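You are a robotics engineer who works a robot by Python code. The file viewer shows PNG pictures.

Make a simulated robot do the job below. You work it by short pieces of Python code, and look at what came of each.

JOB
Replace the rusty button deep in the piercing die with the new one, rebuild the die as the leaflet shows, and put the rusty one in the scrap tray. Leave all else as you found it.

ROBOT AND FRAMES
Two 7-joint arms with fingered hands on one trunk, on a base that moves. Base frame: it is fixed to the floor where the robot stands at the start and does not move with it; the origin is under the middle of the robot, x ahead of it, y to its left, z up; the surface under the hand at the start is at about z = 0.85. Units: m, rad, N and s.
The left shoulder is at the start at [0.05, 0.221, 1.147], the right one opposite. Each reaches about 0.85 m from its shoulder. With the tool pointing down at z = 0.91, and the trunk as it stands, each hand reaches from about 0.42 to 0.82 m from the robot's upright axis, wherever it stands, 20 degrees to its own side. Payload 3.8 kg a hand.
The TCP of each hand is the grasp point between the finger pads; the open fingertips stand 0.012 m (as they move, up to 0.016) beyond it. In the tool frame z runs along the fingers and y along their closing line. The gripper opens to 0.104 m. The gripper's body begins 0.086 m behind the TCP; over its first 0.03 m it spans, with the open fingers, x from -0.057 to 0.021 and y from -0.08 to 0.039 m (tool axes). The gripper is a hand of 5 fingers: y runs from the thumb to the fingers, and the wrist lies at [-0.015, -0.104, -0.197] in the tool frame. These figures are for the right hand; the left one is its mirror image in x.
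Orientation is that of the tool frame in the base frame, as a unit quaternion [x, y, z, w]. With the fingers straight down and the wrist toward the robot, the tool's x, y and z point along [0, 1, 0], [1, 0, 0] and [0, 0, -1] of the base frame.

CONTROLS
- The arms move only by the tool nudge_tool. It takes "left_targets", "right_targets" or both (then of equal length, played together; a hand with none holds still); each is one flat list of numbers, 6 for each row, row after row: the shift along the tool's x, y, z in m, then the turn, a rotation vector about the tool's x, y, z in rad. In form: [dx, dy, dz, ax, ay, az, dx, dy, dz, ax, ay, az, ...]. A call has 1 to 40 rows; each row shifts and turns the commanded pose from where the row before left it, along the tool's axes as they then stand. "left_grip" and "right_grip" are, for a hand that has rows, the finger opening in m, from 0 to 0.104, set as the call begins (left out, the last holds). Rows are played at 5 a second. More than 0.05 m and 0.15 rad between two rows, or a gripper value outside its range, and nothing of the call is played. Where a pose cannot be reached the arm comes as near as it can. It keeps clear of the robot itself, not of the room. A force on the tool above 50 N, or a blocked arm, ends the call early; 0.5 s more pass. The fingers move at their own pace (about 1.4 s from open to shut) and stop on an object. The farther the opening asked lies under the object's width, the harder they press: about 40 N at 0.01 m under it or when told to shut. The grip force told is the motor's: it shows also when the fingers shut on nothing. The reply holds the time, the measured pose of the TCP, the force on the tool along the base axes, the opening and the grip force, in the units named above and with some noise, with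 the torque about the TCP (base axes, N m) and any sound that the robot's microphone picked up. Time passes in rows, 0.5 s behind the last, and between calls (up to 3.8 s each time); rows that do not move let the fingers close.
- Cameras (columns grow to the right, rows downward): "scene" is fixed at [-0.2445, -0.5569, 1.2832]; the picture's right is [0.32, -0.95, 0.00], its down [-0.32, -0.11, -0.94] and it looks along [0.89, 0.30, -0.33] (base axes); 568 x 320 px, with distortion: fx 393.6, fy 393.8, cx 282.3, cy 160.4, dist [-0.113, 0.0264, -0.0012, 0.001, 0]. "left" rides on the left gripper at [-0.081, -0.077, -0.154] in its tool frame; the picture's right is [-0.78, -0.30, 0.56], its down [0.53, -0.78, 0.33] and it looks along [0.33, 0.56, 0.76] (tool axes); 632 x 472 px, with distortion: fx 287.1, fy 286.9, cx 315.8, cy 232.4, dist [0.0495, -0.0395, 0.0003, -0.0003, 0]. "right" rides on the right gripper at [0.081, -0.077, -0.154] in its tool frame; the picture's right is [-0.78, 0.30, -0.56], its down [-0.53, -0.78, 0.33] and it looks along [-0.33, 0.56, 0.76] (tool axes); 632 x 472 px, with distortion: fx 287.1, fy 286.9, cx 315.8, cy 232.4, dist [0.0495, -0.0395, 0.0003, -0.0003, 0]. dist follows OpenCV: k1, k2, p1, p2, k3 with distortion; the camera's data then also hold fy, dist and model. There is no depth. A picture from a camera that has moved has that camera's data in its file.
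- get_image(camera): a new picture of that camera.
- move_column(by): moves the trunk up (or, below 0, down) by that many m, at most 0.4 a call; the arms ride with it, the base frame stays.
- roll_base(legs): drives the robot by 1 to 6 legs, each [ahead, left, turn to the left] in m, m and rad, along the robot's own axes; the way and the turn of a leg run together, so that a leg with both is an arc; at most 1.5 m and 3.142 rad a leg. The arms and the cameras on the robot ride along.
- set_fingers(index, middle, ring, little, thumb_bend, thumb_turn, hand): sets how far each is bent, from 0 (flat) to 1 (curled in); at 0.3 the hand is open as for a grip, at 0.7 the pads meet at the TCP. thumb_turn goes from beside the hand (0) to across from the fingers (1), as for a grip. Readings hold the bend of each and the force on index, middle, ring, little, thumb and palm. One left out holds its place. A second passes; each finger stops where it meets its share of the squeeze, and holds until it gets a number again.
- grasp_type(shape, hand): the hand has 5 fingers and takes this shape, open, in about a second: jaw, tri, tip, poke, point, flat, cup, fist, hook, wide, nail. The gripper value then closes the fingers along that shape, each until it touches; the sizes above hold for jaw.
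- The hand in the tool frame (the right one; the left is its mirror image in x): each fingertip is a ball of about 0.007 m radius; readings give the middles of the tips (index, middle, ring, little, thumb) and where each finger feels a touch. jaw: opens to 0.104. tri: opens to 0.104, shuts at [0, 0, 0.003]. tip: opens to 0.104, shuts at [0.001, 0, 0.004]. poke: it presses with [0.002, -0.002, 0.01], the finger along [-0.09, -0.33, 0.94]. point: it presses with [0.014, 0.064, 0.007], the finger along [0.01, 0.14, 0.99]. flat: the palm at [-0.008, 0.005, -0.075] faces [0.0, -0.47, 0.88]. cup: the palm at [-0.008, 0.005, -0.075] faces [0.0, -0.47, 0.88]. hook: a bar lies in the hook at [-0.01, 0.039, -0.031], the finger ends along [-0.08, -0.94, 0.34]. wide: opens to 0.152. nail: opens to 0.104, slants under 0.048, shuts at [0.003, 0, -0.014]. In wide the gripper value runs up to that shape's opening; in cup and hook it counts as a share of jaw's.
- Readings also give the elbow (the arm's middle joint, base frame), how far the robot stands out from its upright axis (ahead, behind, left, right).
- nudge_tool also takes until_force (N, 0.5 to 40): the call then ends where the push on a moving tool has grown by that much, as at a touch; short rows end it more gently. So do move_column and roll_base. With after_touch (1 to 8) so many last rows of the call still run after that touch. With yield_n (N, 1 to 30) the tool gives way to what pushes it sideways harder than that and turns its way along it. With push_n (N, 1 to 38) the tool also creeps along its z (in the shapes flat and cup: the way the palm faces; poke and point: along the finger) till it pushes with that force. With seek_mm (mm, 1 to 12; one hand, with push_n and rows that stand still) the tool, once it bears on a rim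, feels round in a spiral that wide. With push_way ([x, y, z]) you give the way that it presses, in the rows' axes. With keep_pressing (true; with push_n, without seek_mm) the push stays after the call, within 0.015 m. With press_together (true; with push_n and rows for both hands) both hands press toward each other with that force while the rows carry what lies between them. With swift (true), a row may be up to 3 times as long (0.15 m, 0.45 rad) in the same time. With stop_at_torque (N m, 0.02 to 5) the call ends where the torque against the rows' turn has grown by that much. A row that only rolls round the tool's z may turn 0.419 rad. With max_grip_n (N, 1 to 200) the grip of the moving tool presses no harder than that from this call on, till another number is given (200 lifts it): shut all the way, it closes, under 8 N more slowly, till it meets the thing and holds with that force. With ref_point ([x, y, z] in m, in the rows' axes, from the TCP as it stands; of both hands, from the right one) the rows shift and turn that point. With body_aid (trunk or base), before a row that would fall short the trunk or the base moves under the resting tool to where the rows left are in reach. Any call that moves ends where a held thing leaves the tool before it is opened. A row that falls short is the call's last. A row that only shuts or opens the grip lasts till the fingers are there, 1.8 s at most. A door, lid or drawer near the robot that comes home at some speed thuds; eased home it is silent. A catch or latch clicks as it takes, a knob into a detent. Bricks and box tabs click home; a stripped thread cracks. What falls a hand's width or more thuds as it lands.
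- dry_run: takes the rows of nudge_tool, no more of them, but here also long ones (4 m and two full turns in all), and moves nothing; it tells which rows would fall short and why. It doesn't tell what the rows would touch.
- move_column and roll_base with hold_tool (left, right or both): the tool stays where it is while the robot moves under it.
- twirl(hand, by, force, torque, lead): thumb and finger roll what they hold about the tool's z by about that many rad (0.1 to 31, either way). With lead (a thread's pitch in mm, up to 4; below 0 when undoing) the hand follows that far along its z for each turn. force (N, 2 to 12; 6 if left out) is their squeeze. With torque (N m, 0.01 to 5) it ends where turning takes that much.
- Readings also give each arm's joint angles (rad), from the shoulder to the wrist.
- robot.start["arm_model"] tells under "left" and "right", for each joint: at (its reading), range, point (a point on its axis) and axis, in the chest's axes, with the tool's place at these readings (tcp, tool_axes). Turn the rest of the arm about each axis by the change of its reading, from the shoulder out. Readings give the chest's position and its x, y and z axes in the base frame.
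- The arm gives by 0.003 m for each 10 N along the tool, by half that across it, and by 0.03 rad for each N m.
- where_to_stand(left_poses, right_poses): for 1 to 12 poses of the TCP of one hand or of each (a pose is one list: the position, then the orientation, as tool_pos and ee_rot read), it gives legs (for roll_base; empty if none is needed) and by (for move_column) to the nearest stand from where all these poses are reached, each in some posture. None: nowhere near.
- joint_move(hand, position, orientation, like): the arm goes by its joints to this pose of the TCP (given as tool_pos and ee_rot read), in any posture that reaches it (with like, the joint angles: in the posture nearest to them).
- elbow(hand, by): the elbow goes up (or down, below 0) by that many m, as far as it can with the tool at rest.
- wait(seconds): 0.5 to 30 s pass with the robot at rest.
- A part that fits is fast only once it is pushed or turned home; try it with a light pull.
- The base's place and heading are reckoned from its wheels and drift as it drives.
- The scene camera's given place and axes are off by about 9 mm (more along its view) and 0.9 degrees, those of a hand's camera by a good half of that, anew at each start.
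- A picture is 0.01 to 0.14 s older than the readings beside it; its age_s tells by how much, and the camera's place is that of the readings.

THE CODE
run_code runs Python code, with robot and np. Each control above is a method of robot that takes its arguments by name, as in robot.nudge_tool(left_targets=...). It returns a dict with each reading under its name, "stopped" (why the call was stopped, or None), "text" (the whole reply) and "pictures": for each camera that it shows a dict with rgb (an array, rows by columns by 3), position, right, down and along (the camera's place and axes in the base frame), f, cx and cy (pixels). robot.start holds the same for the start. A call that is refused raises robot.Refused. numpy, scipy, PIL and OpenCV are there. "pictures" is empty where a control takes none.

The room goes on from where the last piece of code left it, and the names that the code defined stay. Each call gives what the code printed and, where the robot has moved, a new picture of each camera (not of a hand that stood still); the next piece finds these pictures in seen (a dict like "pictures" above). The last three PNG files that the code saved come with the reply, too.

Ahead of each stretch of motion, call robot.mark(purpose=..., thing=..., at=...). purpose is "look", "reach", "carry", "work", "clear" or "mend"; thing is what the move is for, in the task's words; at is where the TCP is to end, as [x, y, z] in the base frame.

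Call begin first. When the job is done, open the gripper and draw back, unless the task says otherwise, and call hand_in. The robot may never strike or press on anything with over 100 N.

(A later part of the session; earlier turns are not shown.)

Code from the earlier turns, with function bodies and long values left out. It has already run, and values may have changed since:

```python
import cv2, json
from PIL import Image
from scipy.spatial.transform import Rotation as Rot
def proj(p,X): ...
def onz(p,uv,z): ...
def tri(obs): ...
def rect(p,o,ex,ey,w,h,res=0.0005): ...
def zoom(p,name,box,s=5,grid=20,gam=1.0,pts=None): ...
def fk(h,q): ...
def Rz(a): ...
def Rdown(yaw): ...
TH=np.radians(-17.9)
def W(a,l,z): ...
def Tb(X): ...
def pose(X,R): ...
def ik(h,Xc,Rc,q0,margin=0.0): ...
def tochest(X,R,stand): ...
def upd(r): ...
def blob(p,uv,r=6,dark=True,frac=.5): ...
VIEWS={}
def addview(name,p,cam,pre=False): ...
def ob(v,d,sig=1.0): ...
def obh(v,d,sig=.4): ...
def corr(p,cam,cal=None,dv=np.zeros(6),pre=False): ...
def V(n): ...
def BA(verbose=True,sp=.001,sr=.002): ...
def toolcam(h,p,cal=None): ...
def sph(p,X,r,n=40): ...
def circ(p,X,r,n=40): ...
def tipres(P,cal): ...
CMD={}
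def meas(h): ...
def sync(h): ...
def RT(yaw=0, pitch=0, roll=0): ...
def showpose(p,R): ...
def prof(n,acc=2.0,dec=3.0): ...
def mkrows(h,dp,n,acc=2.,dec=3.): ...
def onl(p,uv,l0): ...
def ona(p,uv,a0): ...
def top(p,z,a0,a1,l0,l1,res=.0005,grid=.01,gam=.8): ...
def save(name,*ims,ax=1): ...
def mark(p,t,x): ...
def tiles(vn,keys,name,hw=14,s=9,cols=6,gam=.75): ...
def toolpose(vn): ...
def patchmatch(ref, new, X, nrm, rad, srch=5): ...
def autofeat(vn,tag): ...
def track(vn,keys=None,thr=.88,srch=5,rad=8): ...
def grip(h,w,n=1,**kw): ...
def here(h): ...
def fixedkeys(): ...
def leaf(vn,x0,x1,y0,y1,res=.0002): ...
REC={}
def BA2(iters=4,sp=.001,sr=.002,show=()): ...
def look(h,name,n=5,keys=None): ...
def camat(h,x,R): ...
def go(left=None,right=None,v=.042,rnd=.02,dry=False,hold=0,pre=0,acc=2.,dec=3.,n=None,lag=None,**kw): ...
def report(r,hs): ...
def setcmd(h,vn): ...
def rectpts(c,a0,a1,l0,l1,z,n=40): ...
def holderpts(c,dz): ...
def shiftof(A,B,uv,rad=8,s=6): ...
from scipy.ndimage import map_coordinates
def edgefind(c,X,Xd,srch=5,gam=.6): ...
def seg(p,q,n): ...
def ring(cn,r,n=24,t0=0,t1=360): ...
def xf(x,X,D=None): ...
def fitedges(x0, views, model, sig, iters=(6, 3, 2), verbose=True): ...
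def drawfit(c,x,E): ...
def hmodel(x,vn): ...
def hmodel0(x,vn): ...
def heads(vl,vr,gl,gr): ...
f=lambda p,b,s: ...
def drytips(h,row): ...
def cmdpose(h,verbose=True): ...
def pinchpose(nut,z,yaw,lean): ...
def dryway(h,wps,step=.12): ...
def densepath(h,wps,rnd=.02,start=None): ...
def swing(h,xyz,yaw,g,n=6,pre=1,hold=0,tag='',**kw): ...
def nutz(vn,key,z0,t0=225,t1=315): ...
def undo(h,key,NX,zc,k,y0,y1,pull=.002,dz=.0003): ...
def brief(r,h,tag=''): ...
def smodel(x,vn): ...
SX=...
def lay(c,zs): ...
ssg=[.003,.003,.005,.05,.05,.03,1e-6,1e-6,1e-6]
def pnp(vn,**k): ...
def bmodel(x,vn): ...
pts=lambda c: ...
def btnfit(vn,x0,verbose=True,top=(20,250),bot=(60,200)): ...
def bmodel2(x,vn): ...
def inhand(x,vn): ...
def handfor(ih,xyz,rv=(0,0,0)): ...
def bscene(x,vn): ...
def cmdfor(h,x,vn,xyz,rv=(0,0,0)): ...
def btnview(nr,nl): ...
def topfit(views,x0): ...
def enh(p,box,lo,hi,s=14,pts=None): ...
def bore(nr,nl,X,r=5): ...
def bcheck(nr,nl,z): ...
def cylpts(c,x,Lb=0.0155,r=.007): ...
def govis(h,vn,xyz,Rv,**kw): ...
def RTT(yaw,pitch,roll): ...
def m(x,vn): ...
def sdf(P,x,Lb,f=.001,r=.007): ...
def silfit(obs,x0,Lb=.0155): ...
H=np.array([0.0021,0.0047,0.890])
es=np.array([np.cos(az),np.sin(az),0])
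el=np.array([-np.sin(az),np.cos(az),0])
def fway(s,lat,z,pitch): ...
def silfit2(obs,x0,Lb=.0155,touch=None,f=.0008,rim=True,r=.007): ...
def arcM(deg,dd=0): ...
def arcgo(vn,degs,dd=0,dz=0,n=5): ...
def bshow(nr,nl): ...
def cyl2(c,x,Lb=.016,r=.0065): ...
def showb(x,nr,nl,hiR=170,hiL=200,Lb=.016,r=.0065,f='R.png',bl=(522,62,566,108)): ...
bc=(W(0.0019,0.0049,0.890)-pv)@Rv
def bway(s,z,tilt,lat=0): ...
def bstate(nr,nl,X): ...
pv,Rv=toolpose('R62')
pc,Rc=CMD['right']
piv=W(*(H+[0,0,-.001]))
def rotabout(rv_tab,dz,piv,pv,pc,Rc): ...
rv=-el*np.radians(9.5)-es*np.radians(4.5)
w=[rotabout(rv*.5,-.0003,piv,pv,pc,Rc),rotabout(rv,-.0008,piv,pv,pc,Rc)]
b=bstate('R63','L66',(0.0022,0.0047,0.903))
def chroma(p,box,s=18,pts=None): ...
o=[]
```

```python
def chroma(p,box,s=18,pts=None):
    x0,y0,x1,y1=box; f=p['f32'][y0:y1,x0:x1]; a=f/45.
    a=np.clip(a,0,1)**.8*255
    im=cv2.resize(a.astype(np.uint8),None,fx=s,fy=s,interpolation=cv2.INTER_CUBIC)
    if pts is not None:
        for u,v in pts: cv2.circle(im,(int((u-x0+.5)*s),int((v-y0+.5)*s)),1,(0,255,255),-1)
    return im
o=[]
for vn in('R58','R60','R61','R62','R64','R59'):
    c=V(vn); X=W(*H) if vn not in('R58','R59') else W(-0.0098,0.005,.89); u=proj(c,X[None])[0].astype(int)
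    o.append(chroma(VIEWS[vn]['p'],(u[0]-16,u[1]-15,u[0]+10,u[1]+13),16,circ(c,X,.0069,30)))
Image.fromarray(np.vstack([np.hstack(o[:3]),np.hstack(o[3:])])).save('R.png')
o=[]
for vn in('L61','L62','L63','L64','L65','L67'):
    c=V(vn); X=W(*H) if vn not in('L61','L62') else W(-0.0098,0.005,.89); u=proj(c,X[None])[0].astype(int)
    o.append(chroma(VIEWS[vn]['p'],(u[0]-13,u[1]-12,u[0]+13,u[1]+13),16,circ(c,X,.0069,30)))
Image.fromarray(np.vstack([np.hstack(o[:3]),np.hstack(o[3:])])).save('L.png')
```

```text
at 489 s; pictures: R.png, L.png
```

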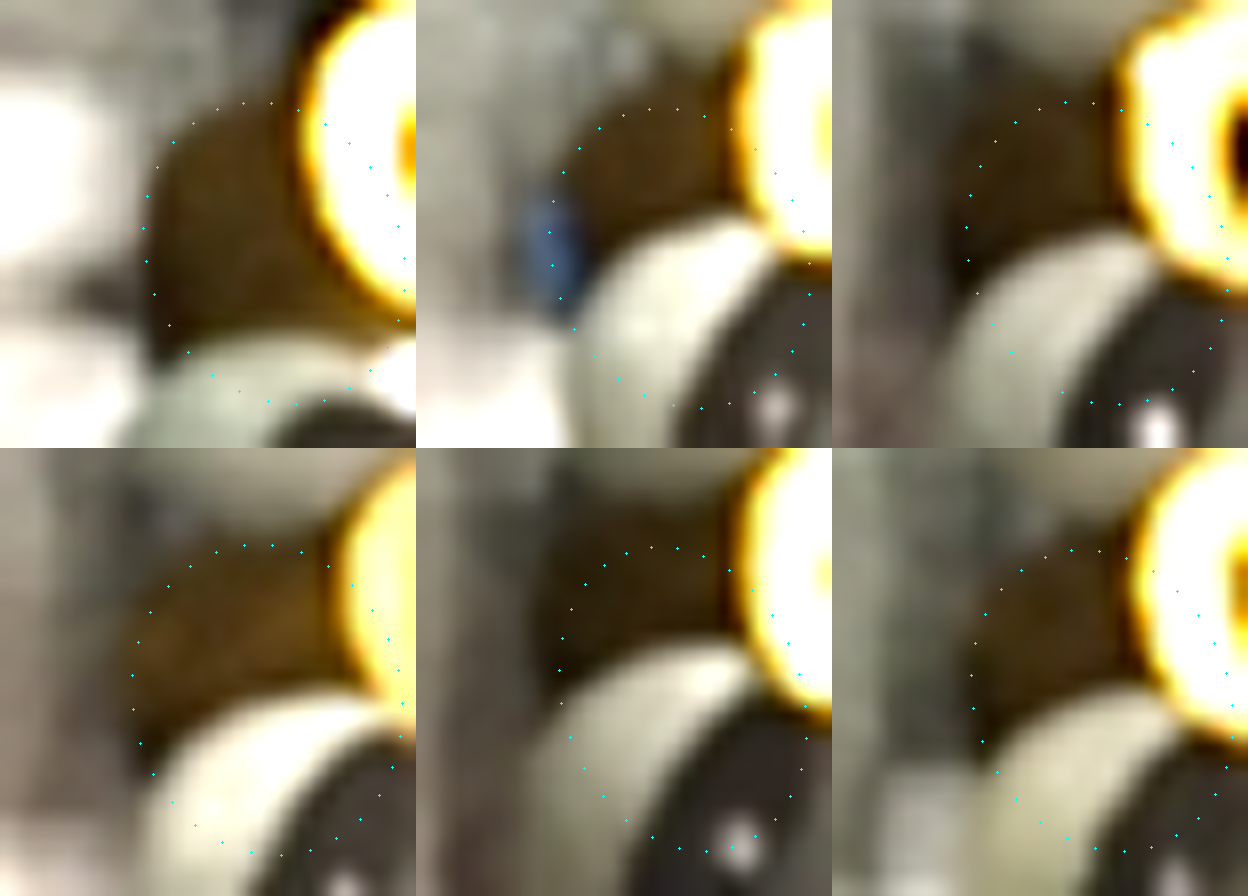

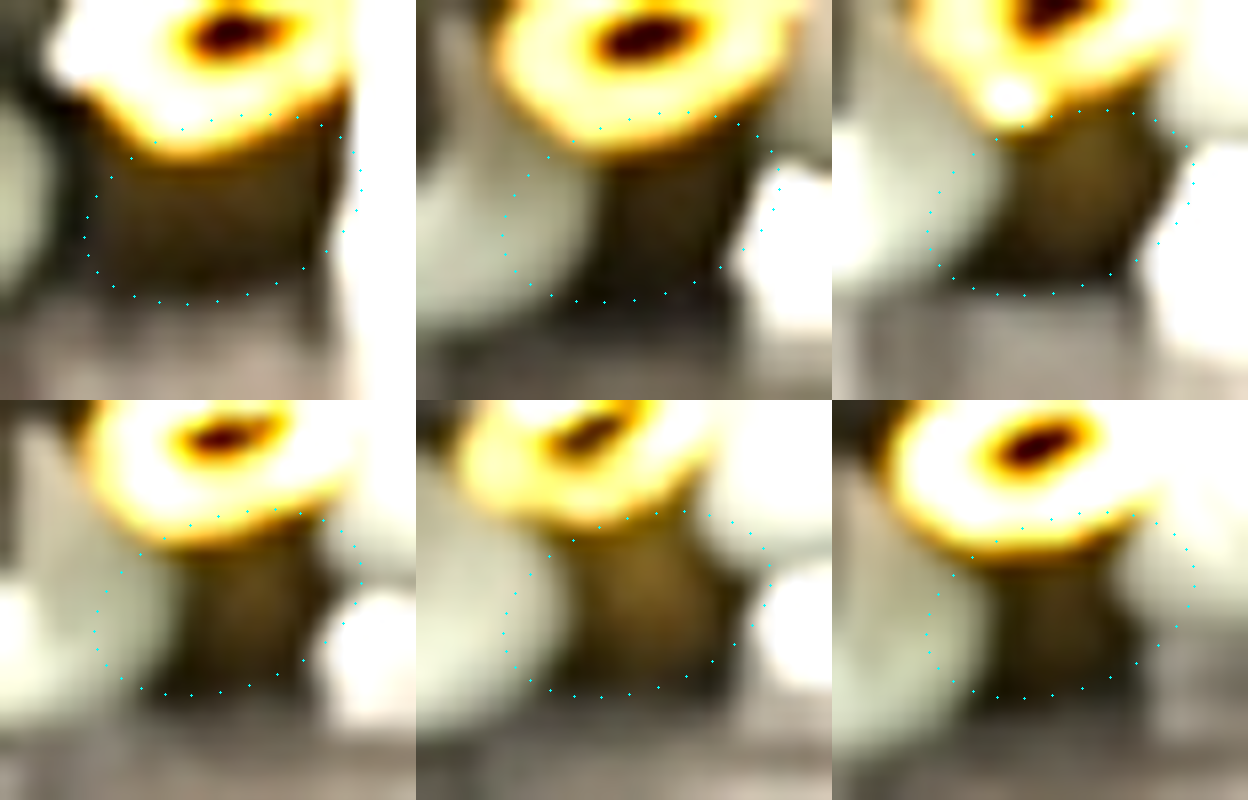

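```python
def foot(vn,X,angs=range(20,131,10),verbose=True):
    c=V(vn); f=VIEWS[vn]['p']['f32']; g=cv2.GaussianBlur(f.astype(np.float32),(0,0),.5); y=(g[...,0]-g[...,2])/(g.sum(2)+15)
    out=[]
    for t in np.radians(list(angs)):
        rr=np.linspace(.003,.012,91); d=np.array([np.cos(t),np.sin(t),0]); u=proj(c,np.array([W(*(np.array(X)+d*k)) for k in rr]))
        pr=map_coordinates(y,[u[:,1],u[:,0]],order=1); hi=np.percentile(pr[:30],70); lo=np.median(pr[-20:]); th=(hi+lo)/2
        j=np.where(pr>th)[0]; j=j[j<80]; k=j[np.r_[np.diff(j)>3,True]][0] if len(j) else 0; out.append(rr[k])
    out=np.array(out)
    if verbose: print(vn,np.round(out*1000,1))
    return out
A=np.radians(list(range(20,131,10)))
r58=foot('R58',(-0.0098,0.005,.89)); r59=foot('R59',(-0.0098,0.005,.89))
for vn,z in(('R60',.8925),('R61',.89),('R62',.89),('R64',.89)): foot(vn,(H[0],H[1],z))
```

```text
R58 [ 6.  10.1  7.8  6.9  6.6  6.5  6.4  6.5  6.7  6.6  6.5  6.5]
R59 [6.9 9.9 8.1 7.4 7.  6.8 6.9 7.1 7.2 7.1 7.1 6.8]
R60 [6.5 9.8 8.1 7.7 7.4 7.2 7.3 7.5 7.6 7.6 6.7 6.1]
R61 [6.6 9.9 8.7 7.7 8.  8.1 8.2 8.2 8.2 8.1 8.  7.8]
R62 [9.9 7.9 6.9 6.8 6.9 7.1 7.1 7.3 7.4 7.5 7.5 7.3]
R64 [10.9 10.1  8.9  8.7  8.7  8.7  8.7  8.7  8.7  8.5  8.3  8.4]
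at 489 s; pictures: none, as the robot has not moved
```

```python
pv,Rv=toolpose('R64'); pc,Rc=CMD['right']
piv=W(H[0],H[1]+.0019,.89)
q,R=rotabout(np.radians([-1.5,0.8,0]),0,piv,pv,pc,Rc)
r=go(right=[((q[0]-0.0001,q[1]-0.0025,q[2]+0.0001),R)],n=6,acc=1,dec=1,hold=1)
b=bstate('R65','L68',(0.0027,0.004,0.9035))
foot('R65',(H[0],H[1],.89))
o=[]
for vn in('R59','R64','R65'):
    c=V(vn); X=W(*H) if vn not in('R58','R59') else W(-0.0098,0.005,.89); u=proj(c,X[None])[0].astype(int)
    o.append(chroma(VIEWS[vn]['p'],(u[0]-16,u[1]-15,u[0]+10,u[1]+13),16,circ(c,X,.0069,30)))
Image.fromarray(np.hstack(o)).save('L.png')
```

```text
t 490.4 stopped: None
   right_touch : [[0.0058, 0.0066, 0.005], [-0.005, 0.0069, 0.0035], None, None, [-0.0008, -0.0049, 0.0026]]
  right [-0.002   0.0058  0.9045] roll -4.7 pitch 5.0 yaw 20.3 | meas-cmd mm [-0.9  2.   1.3] elbow [-0.28 -0.32  1.1 ]
     F [1.3 0.1 2.4] T [ 0.01 -0.01  0.01] w 0.0053 g 4.0 ff [3.1, 4.0, 0.1, 0.0, 4.6, 0.0]
R65 n 24 rms 0.24 dv [-0.3 -0.3  0.   0.6  0.8 -0.8] tool [-0.0006  0.0051  0.9045] roll -4.5 pitch 5.0 yaw 20.2
L68 n 20 rms 0.46 dv [-0.6 -0.4  0.4 -0.8  1.7  0.5] tool [-0.0196  0.2716  1.0454] roll 0.2 pitch -0.1 yaw -25.0
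R65 L68 [0.0024 0.0043 0.9046] [array([ 0.4, -0. ]), array([0.1, 0.2])] [array([313.6, 279.6]), array([535.6,  82.5])]
top s,lat,z [ 0.0002 -0.0005  0.0146] rigid bottom [-0.0004 -0.0014 -0.0011]
R65 [10.8  8.   7.1  6.7  6.8  7.3  7.9  7.9  7.9  8.   7.7  7.3]
at 490 s; pictures: scene, R.png, L.png
```

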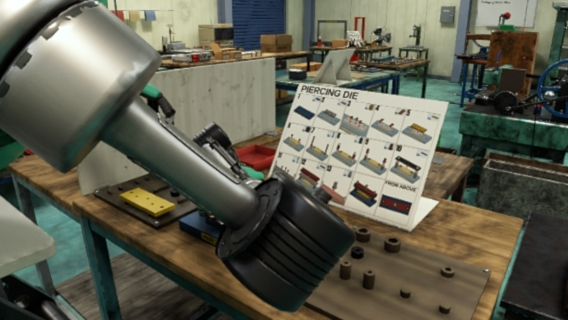

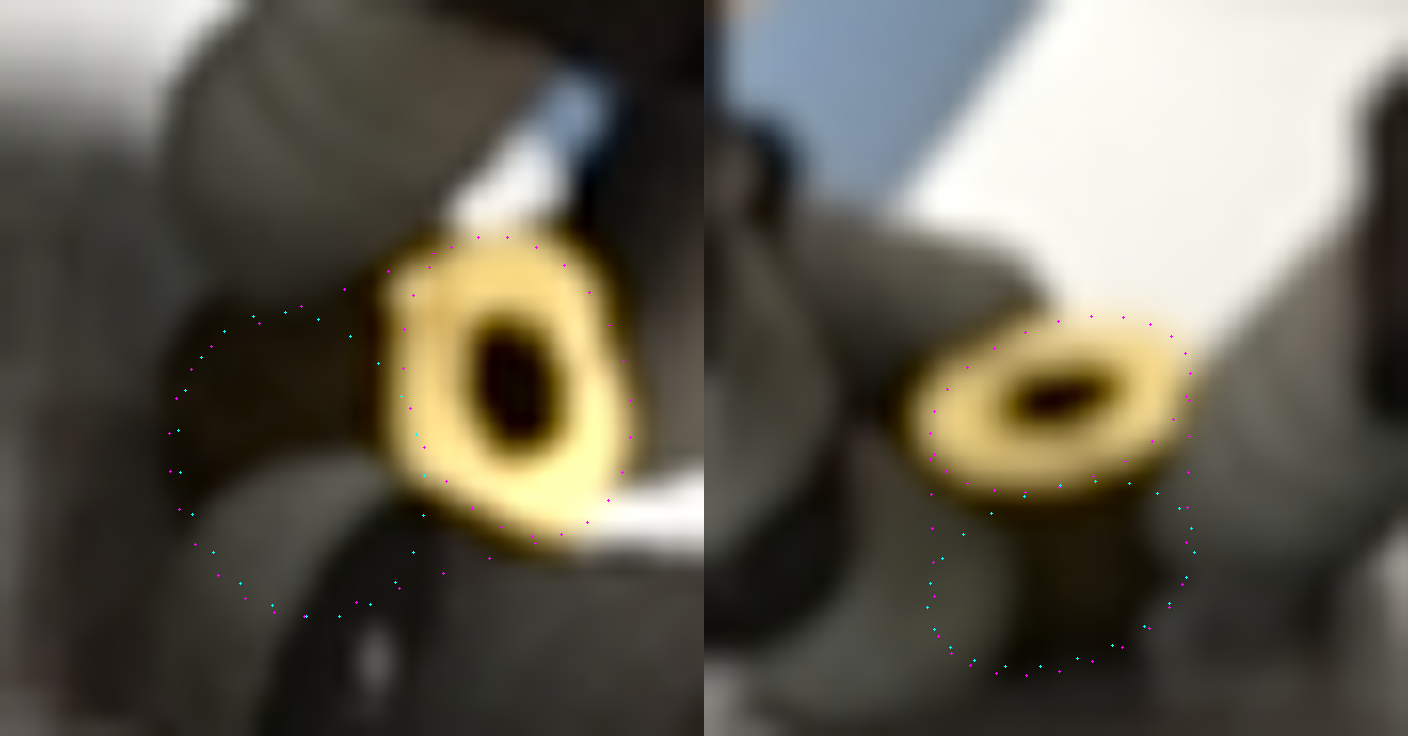

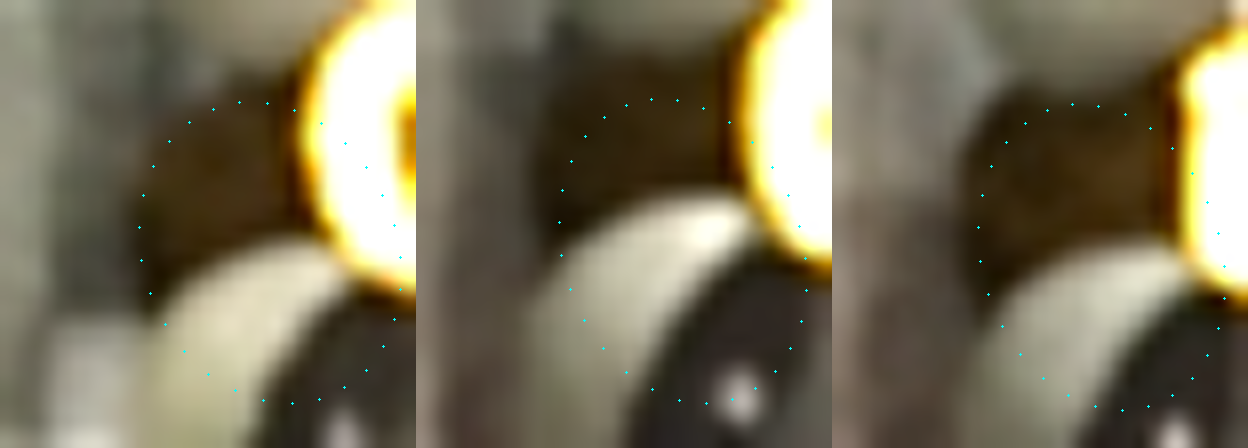

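```python
q=np.array(here('right'))
r=go(right=[(tuple(q+[0,-0.0002,0.0012]),None),(tuple(q+[0.0002,-0.0008,0.0016]),None)],n=4,rnd=.0003,acc=1,dec=1,hold=2)
def footshow(vn,z=.89):
    foot(vn,(H[0],H[1],z)); o=[]
    for k in('R59',vn):
        c=V(k); X=W(H[0],H[1],z) if k!='R59' else W(-0.0098,0.005,.89); u=proj(c,X[None])[0].astype(int)
        o.append(chroma(VIEWS[k]['p'],(u[0]-16,u[1]-15,u[0]+10,u[1]+13),16,circ(c,X,.0069,30)))
    Image.fromarray(np.hstack(o)).save('L.png')
b=bstate('R66','L69',(0.0024,0.0037,0.905)); footshow('R66')
```

```text
t 491.7 stopped: None
   right_mean force : [ 0.32 -0.09 -0.48]
   right_touch : [[0.0057, 0.005, 0.0037], [-0.0049, 0.0055, 0.003], None, None, [-0.0005, -0.0053, 0.0038]]
  right [-0.0006  0.0034  0.9043] roll -4.7 pitch 5.0 yaw 20.3 | meas-cmd mm [ 0.3  0.4 -0.5] elbow [-0.28 -0.33  1.1 ]
     F [ 0.1 -0.2 -0.8] T [ 0.02 -0.   -0.03] w 0.0055 g 5.0 ff [2.3, 3.1, 0.1, 0.0, 4.2, 0.0]
R66 n 25 rms 0.25 dv [-1.4  0.3  0.4  0.7 -0.   2.5] tool [-0.0006  0.0037  0.905 ] roll -4.6 pitch 4.9 yaw 20.2
L69 n 19 rms 0.35 dv [-0.5 -0.5  0.2 -1.1  1.5  0.7] tool [-0.0195  0.2715  1.0454] roll 0.2 pitch -0.1 yaw -25.0
R66 L69 [0.002  0.0032 0.9046] [array([ 0.3, -0. ]), array([0.1, 0.2])] [array([312.6, 279.8]), array([536.8,  81.6])]
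top s,lat,z [-0.0006 -0.0014  0.0146] rigid bottom [-0.0009 -0.0027 -0.0006]
R66 [8.5 6.1 5.6 5.6 5.8 6.1 6.4 6.5 6.5 6.6 6.9 6.8]
at 492 s; pictures: scene, R.png, L.png
```

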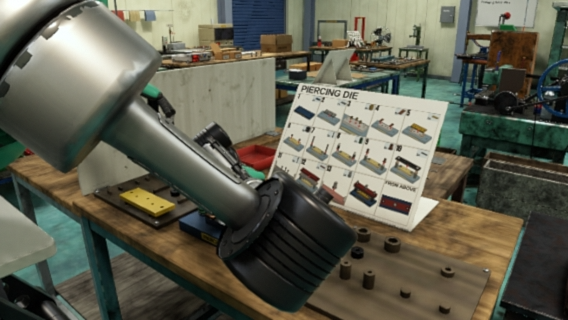

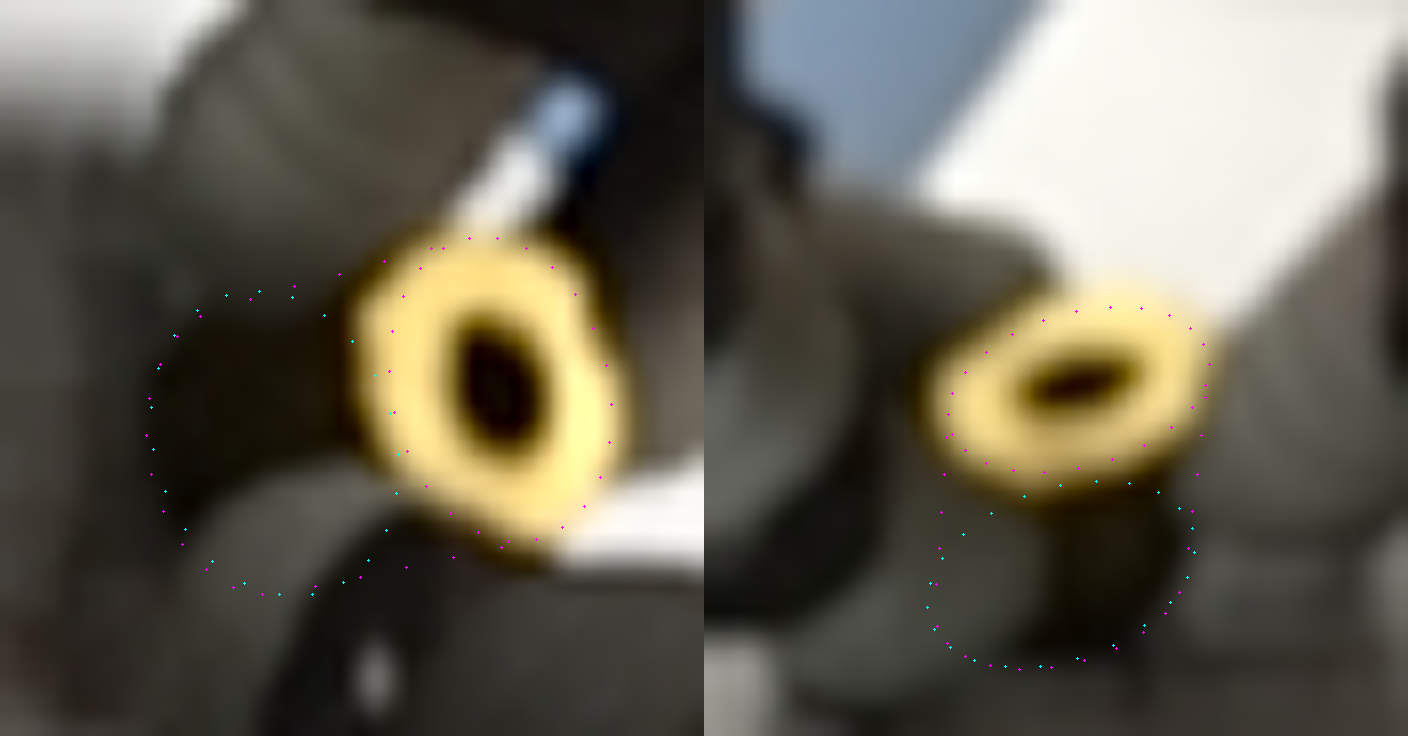

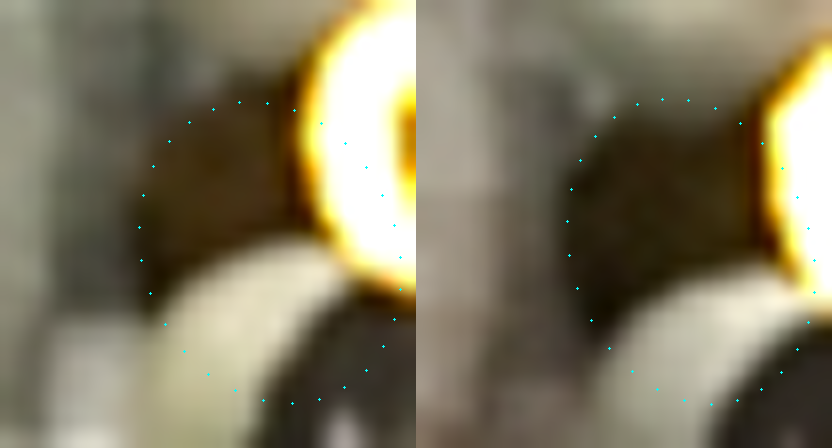

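```python
q=np.array(here('right'))
r=go(right=[(tuple(q+[0.0007,0.0004,0]),None),(tuple(q+[0.0007,0.0004,-0.0012]),None)],n=4,rnd=.0002,acc=1,dec=1,hold=3)
b=bstate('R67','L70',(0.0026,0.0036,0.9038)); footshow('R67')
```

```text
t 493.2 stopped: None
   right_mean force : [-0.17 -0.34  2.56]
   right_touch : [[0.0067, 0.0043, 0.0036], [-0.005, 0.0067, 0.0028], None, None, [0.0017, -0.0082, 0.0075]]
  right [-0.0002  0.0034  0.9026] roll -4.7 pitch 5.0 yaw 20.3 | meas-cmd mm [ 0. -0. -1.] elbow [-0.28 -0.32  1.1 ]
     F [-0.5 -1.   2. ] T [-0.02 -0.01  0.01] w 0.004 g 4.2 ff [2.4, 3.1, 0.0, 0.1, 8.2, 0.1]
R67 n 26 rms 0.45 dv [-1.1 -0.2  1.   1.8  3.4  1.1] tool [0.0005 0.0045 0.9043] roll -4.6 pitch 5.0 yaw 20.2
L70 n 19 rms 0.36 dv [-0.9 -0.4  0.2 -0.9  2.4  0.2] tool [-0.0197  0.2715  1.0455] roll 0.2 pitch -0.1 yaw -25.0
R67 L70 [0.0027 0.0043 0.9047] [array([ 0.6, -0.1]), array([0.1, 0.4])] [array([312.4, 279.6]), array([534.9,  82.5])]
top s,lat,z [ 0.0005 -0.0005  0.0147] rigid bottom [ 0.0005 -0.0023 -0.0012]
R67 [10.9  7.9  6.7  6.8  7.   7.   6.9  6.6  6.5  6.8  7.2  7.3]
at 493 s; pictures: scene, R.png, L.png
```

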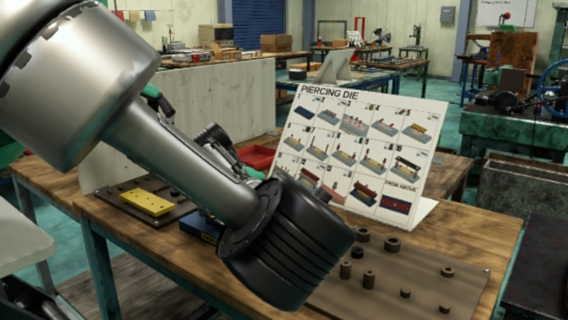

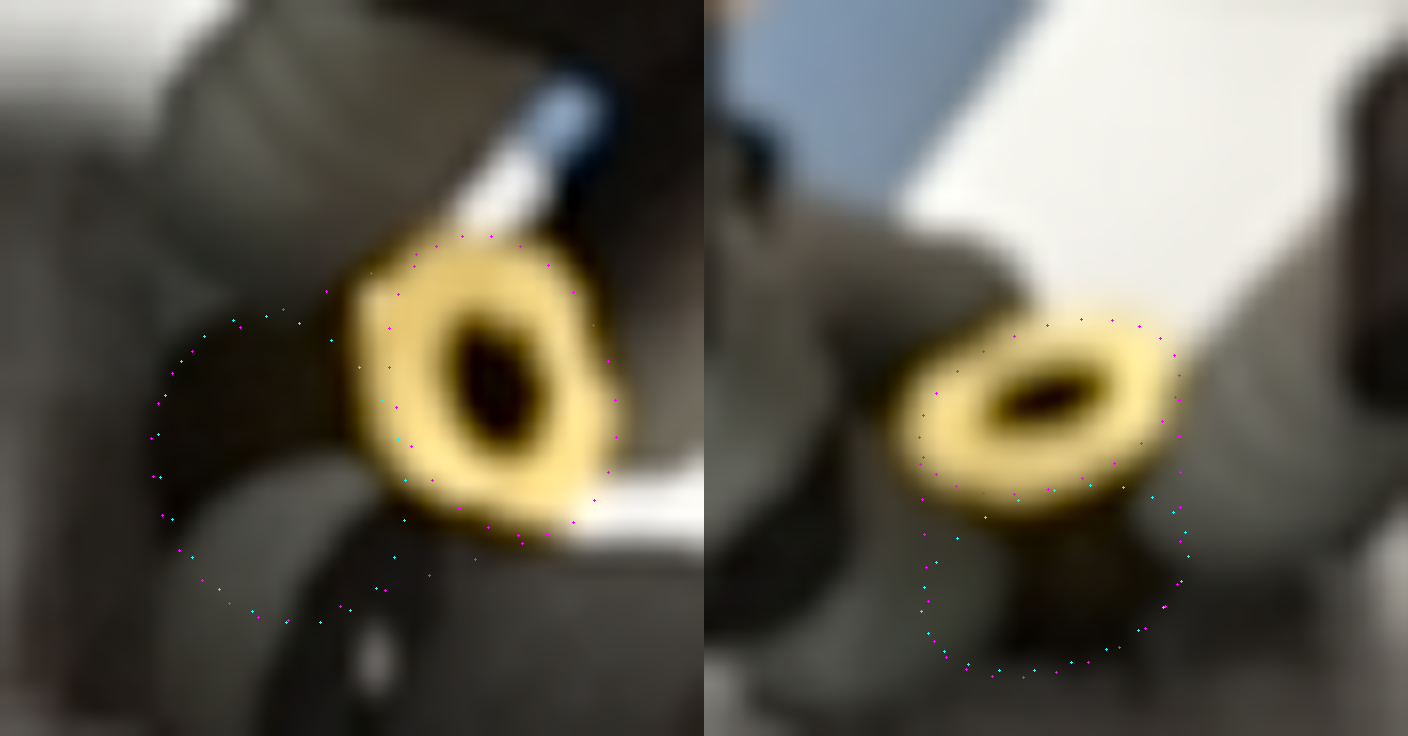

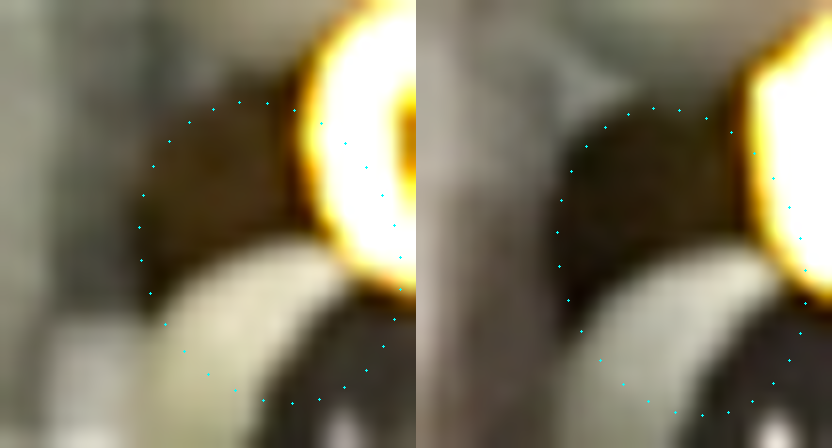

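```python
r=grip('right',0.011,2)
bshow('R68','L71')
```

```text
t 494.7 stopped: None
   right_mean force : [ 0.24 -0.12  2.6 ]
   right_touch : [None, None, None, None, [0.0043, -0.0159, 0.0117]]
  right [0.0002 0.0039 0.9029] roll -4.7 pitch 5.0 yaw 20.3 | meas-cmd mm [ 0.4  0.4 -0.7] elbow [-0.28 -0.32  1.1 ]
     F [ 1.9 -0.1  4.4] T [0.   0.03 0.  ] w 0.0099 g 0.0 ff [0.1, 0.1, 0.1, 0.0, 3.8, 0.1]
     tips [[0.0102, 0.0122, 0.004], [-0.008, 0.0134, 0.004], [-0.0255, -0.0058, -0.0627], [-0.0372, -0.0075, -0.0678], [0.0, -0.0136, 0.0025]]
R68 n 26 rms 0.39 dv [-1.  -0.   1.1  2.   3.   0.8] tool [0.001  0.0047 0.9045] roll -4.6 pitch 5.0 yaw 20.3
L71 n 19 rms 0.36 dv [-0.2 -0.4  0.4 -0.9  0.7  0.9] tool [-0.0196  0.2716  1.0452] roll 0.3 pitch -0.1 yaw -25.0
middle [0.0189 0.0007 0.9026] tips [[0.0102, 0.0122, 0.004], [-0.008, 0.0134, 0.004], [-0.0255, -0.0058, -0.0627], [-0.0372, -0.0075, -0.0678], [0.0, -0.0136, 0.0025]] [array([-0.014 ,  0.0027,  0.8912])]
at 495 s; pictures: scene, right, R.png
```

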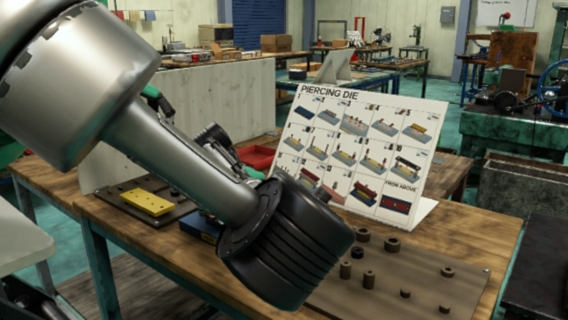

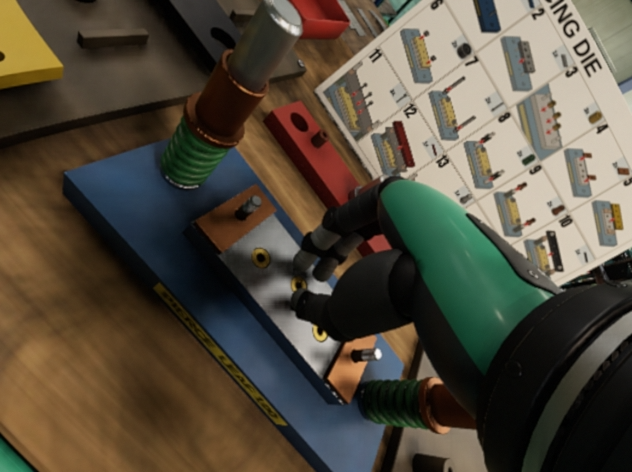

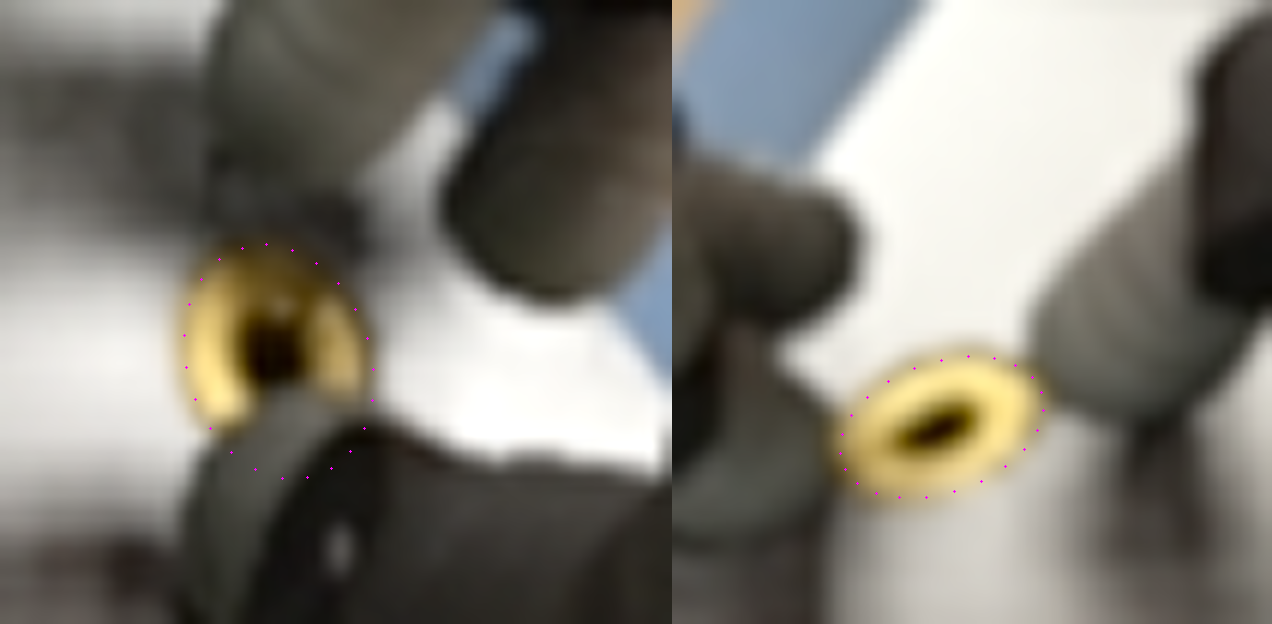

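```python
print(SX,ssg); print(REC['strip_pick'],REC['strip_up'],REC['strip_drop'])
bore('R68','L71',(0.0021,0.0047,0.89))
p=VIEWS['L71']['p']; c=V('L71')
xs0=np.array(SX,float); xs0[:3]=(-0.0516,0.272,0.881)
zoom(p,'L.png',(330,230,530,430),5,pts=drawfit(c,xs0,smodel(xs0,'L')))
```

```text
[-0.0031  0.0046  0.9068 -0.0002  0.     -0.0015  0.0279  0.0769  0.008 ] [0.003, 0.003, 0.005, 0.05, 0.05, 0.03, 1e-06, 1e-06, 1e-06]
{'vis': (array([ 0.4061, -0.2302,  0.9044]), array([[ 0.3025,  0.9531,  0.0009],
       [ 0.9531, -0.3025, -0.0001],
       [ 0.0001,  0.0009, -1.    ]])), 'cmd': (array([ 0.4068, -0.2297,  0.9032]), array([[ 0.3074,  0.9516,  0.    ],
       [ 0.9516, -0.3074,  0.    ],
       [-0.    ,  0.    , -1.    ]])), 'meas': (array([ 0.4065, -0.2294,  0.9035]), array([[ 0.3033,  0.9529,  0.    ],
       [ 0.9529, -0.3033,  0.    ],
       [ 0.    ,  0.    , -1.    ]]))} {'vis': (array([ 0.4075, -0.231 ,  0.9338]), array([[ 0.3035,  0.9528,  0.0009],
       [ 0.9528, -0.3035, -0.0003],
       [ 0.    ,  0.001 , -1.    ]])), 'x': array([-0.0014,  0.0041,  0.9344,  0.0027, -0.0054, -0.0071,  0.0279,  0.0769,  0.008 ])} {'vis': (array([0.4424, 0.0382, 0.8806]), array([[ 0.304 ,  0.9527, -0.0005],
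       [ 0.9527, -0.304 , -0.0021],
       [-0.0021,  0.0002, -1.    ]])), 'meas': (array([0.4443, 0.0385, 0.8815]), array([[ 0.3033,  0.9529,  0.    ],
       [ 0.9529, -0.3033,  0.    ],
       [ 0.    ,  0.    , -1.    ]]))}
R68 L71 [0.0021 0.0053 0.8902] [array([ 0.1, -0. ]), array([0. , 0.1])] [array([298.4, 284.9]), array([535.5,  93.4])]
at 495 s; pictures: L.png
```

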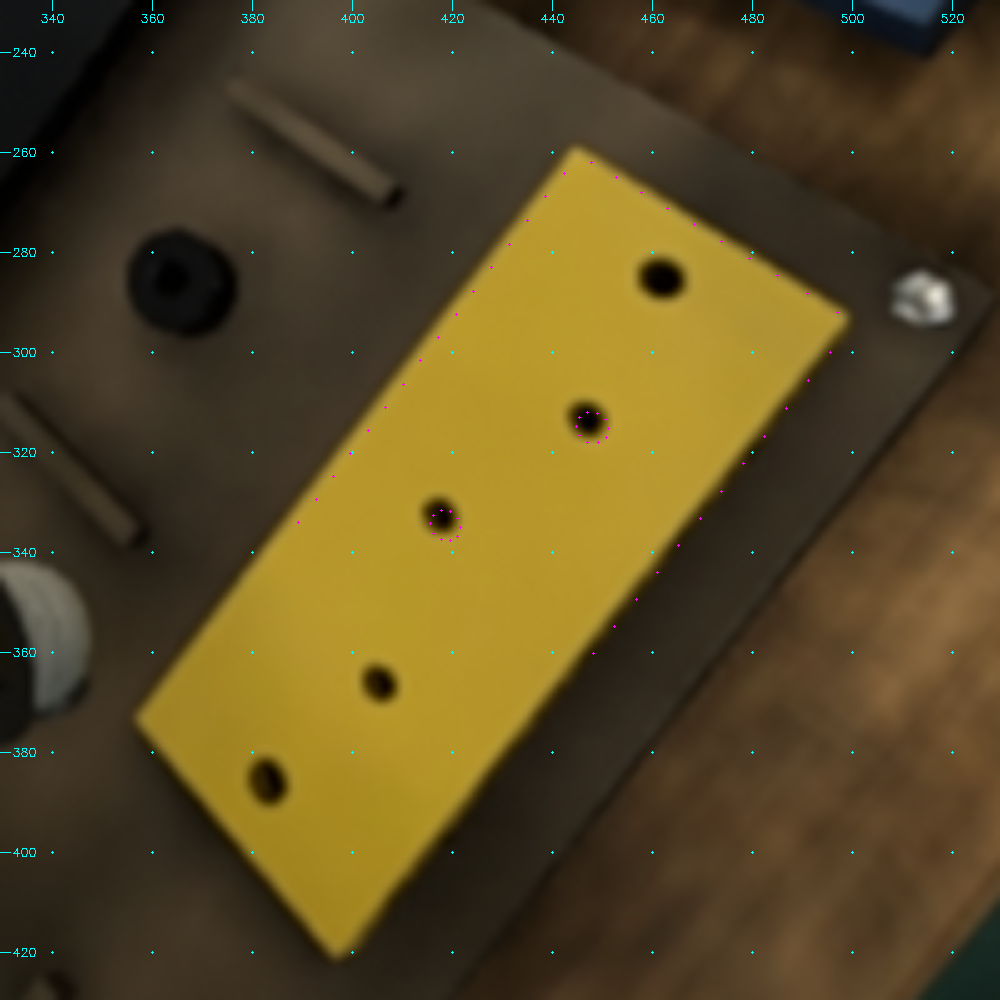

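```python
def sfull(x,vn):
    w,L,t=x[6:9]
    return [seg((w,-.072,0),(w,.072,0),16),seg((-w,-.072,0),(-w,.072,0),16),seg((-w+.003,-L,0),(w-.003,-L,0),8),seg((-w+.003,L,0),(w-.003,L,0),8)]+[ring((a,l,0),.0029,8) for a,l in((-.005,-.0333),(.005,0),(-.005,.0333))]+[ring((0,l,0),.0041,8) for l in(-.064,.064)]
xs=fitedges(xs0,{'L71':V('L71')},sfull,[.003,.003,.002,.005,.005,.03,1e-6,1e-6,1e-6],iters=(4,2,1.5))
SP=xs.copy()
mark('clear','new button',(0.03,-0.29,1.075))
RW=[((0.0,0.0035,0.93),RT(20)),((0.0,0.0035,1.06),RT(24)),((0.03,-0.29,1.075),RT(38))]
LW=[((xs[0]-0.0006,xs[1]+0.0006,0.96),RT(np.degrees(xs[5]))),((xs[0]-0.0006,xs[1]+0.0006,0.905),RT(np.degrees(xs[5])))]
r=go(left=LW,right=RW,rnd=.03,dry=True)
```

```text
fit pos [-0.05    0.2711  0.8822] rot deg [ 0.01 -1.04 -0.53] extra [0.0279 0.0769 0.008 ] | n 86 med 0.12 out 0 sd [ 0.1  0.1  0.4  4.4 12.   1.8  0.   0.   0. ]
{'left': 8, 'right': 14} every row is in reach
left fingertips at the last pose, as now bent (base frame): [[0.481, 0.017, 0.901], [0.487, 0.033, 0.901], [0.445, 0.065, 0.96], [0.448, 0.075, 0.967], [0.403, 0.053, 0.901]]
right fingertips at the last pose, as now bent (base frame): [[0.355, -0.508, 1.071], [0.363, -0.524, 1.071], [0.35, -0.547, 1.138], [0.353, -0.558, 1.143], [0.335, -0.526, 1.072]]
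at 495 s; pictures: scene
```

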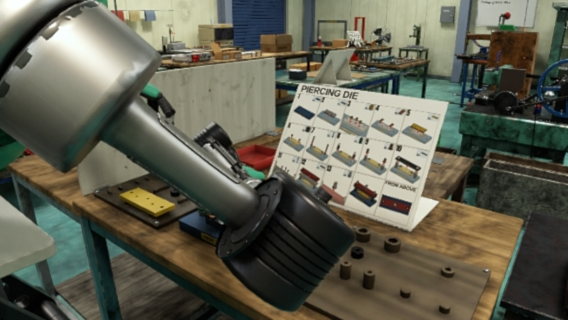

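```python
mark('reach','stripper',(xs[0]-0.0006,xs[1]+0.0006,0.879))
r=go(left=LW,right=RW,rnd=.03,hold=1,lag={'left':4},right_grip=0.034)
pL=look('left','L72',6); pR=look('right','R69',6)
xs=fitedges(SP,{'L72':V('L72')},smodel,[.003,.003,.0005,.005,.005,.03,1e-6,1e-6,1e-6],iters=(4,2,1.5))
zoom(pL,'L.png',(220,150,480,380),4,pts=drawfit(V('L72'),xs,smodel(xs,'L')))
zoom(pR,'R.png',(20,0,220,200),5)
```

```text
t 497.9 stopped: None
  left [-0.0504  0.2718  0.9051] roll 0.1 pitch 0.2 yaw -0.7 | meas-cmd mm [0.3 0.1 0.1] elbow [-0.35  0.52  1.23]
     F [ 0.9 -0.1 -0.5] T [-0.03 -0.01  0.01] w 0.0731 g 0.1 ff [0.0, 0.0, 0.1, 0.0, 0.1, 0.0]
  right [ 0.031  -0.2899  1.075 ] roll 0.1 pitch 0.1 yaw 37.7 | meas-cmd mm [ 1.   0.1 -0. ] elbow [-0.36 -0.46  1.23]
     F [-0.1 -0.3 -0.4] T [ 0.01 -0.01 -0.01] w 0.0327 g 0.1 ff [0.0, 0.0, 0.0, 0.1, 0.0, 0.1]
L72 n 4 rms 0.33 dv [-0.5 -0.2 -0.9 -3.3 -1.5 -5.1] tool [-0.0511  0.2729  0.906 ] roll 0.0 pitch 0.1 yaw -0.3
R69 n 43 rms 0.38 dv [-0.6 -0.3 -0.7 -1.4  0.   1.5] tool [ 0.0314 -0.2887  1.0756] roll 0.2 pitch -0.1 yaw 37.8
fit pos [-0.0511  0.2721  0.8821] rot deg [ 0.15 -0.47 -0.09] extra [0.0279 0.0769 0.008 ] | n 57 med 0.1 out 0 sd [0.2 0.1 0.4 5.4 7.1 2.9 0.  0.  0. ]
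at 498 s; pictures: scene, right, left, L.png, R.png
```

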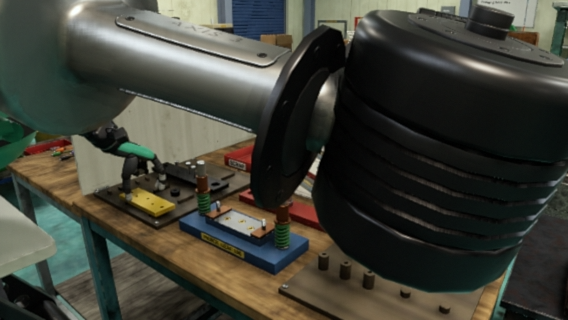

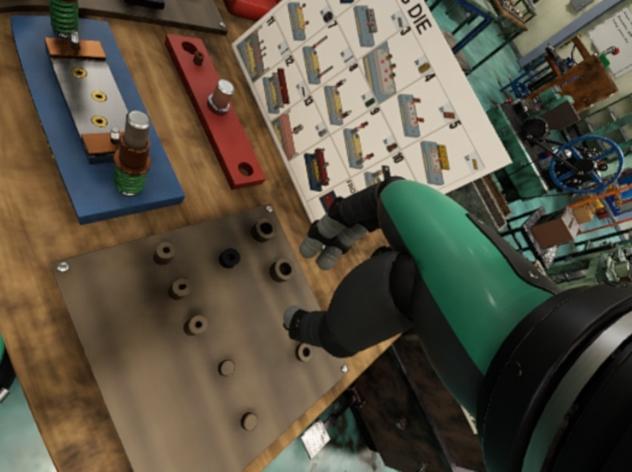

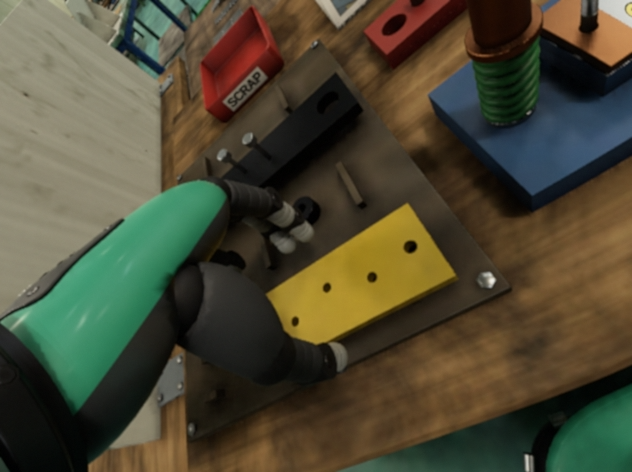

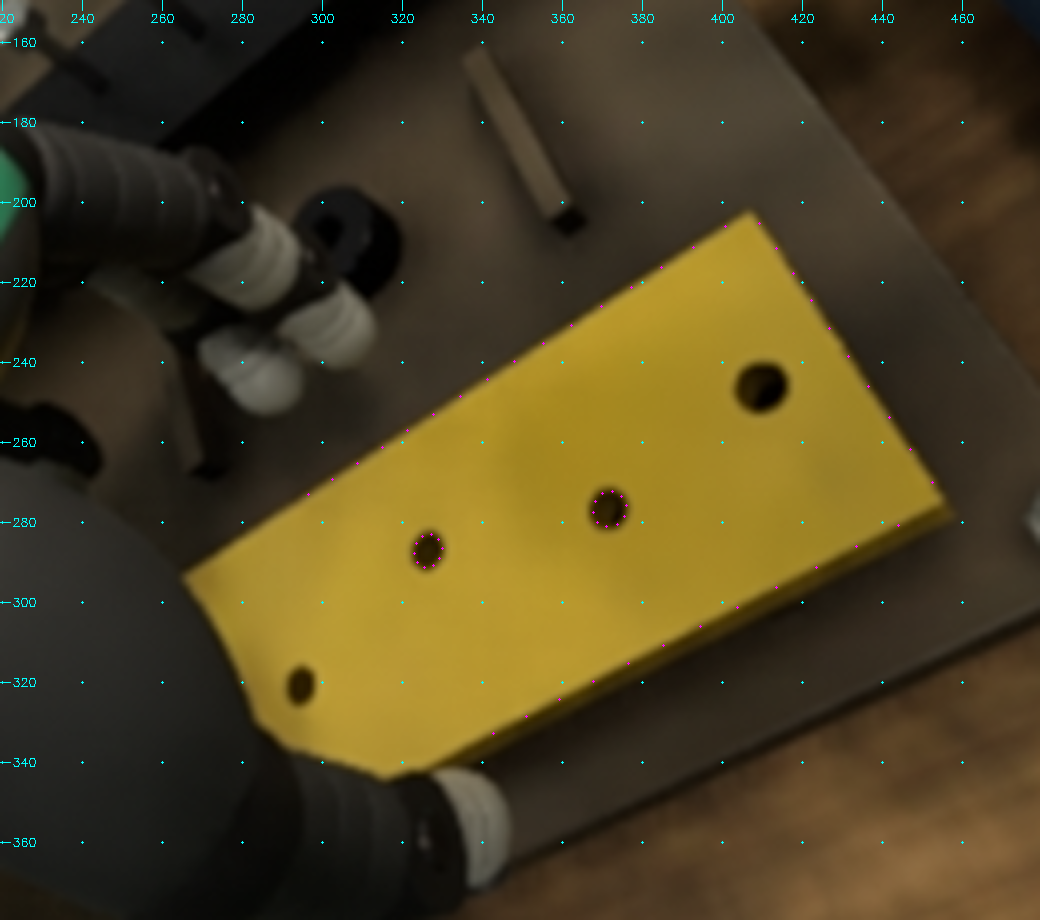

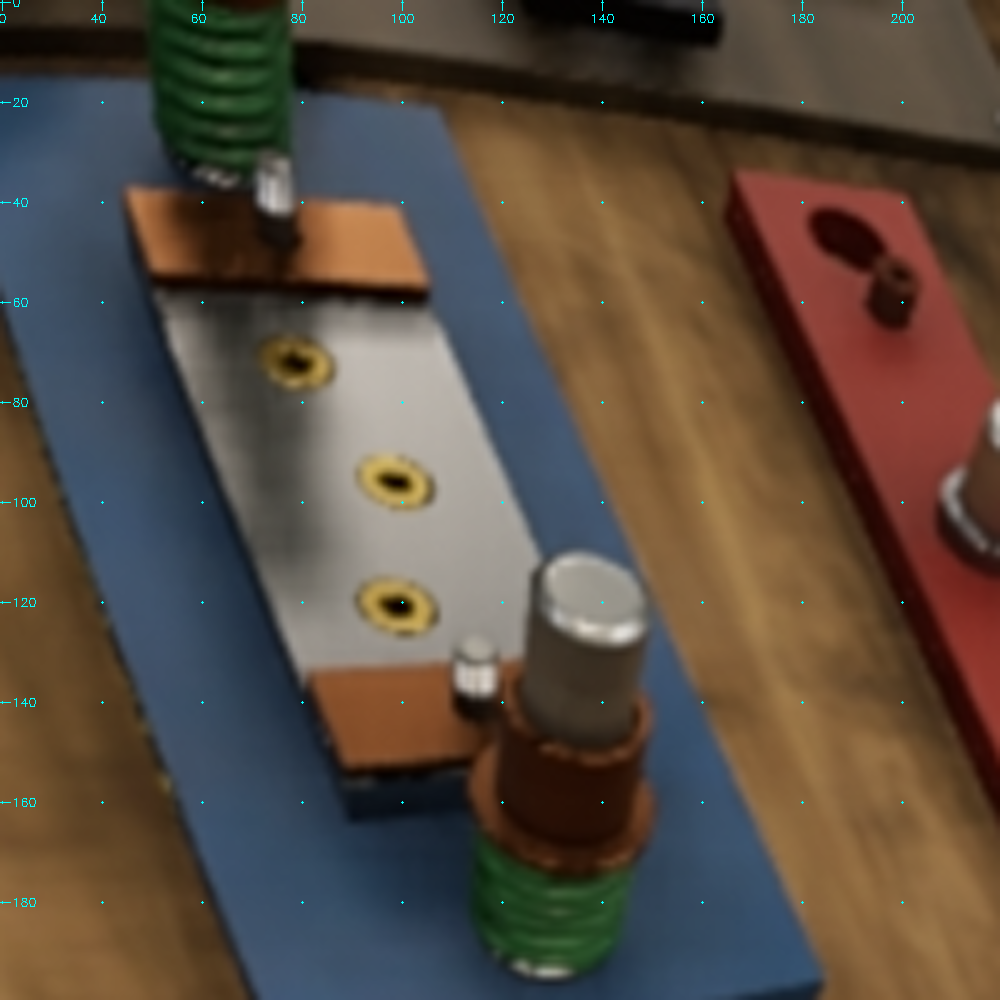

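```python
c=V('R69'); pts=[]
for l in(0.0688,-0.0592):
    pts.append(proj(c,np.array([W(-0.003+a,l+d,0.8955) for a in np.linspace(-.028,.028,8) for d in(-.013,.013)])))
zoom(VIEWS['R69']['p'],'R.png',(30,20,150,170),7,pts=np.vstack(pts))
r=govis('left','L72',(-0.0511,0.2714,0.8793),RT(-0.1),n=3,hold=1)
pL=look('left','L73',4)
xs=fitedges(xs,{'L73':V('L73')},smodel,[.003,.003,.0005,.005,.005,.03,1e-6,1e-6,1e-6],iters=(4,2,1.5)); print(inhand(xs,'L73')[0])
```

```text
t 498.7 stopped: None
  left [-0.0501  0.2716  0.8764] roll 0.1 pitch 0.2 yaw -0.7 | meas-cmd mm [ 0.6  1.4 -1.9] elbow [-0.34  0.52  1.22]
     F [-0.7 -0.1  0.3] T [-0.01 -0.    0.  ] w 0.0731 g 0.1 ff [0.1, 0.1, 0.0, 0.0, 0.1, 0.0]
L73 n 3 rms 0.40 dv [-0.6 -1.  -1.8 -4.   0.7 -5.2] tool [-0.0508  0.2711  0.879 ] roll -0.1 pitch 0.1 yaw -0.4
fit pos [-0.051   0.2717  0.8818] rot deg [ 0.16 -0.38 -0.14] extra [0.0279 0.0769 0.008 ] | n 54 med 0.1 out 0 sd [0.2 0.1 0.3 4.  4.3 2.6 0.  0.  0. ]
[ 0.0006 -0.0002 -0.0028]
at 499 s; pictures: scene, left, R.png
```

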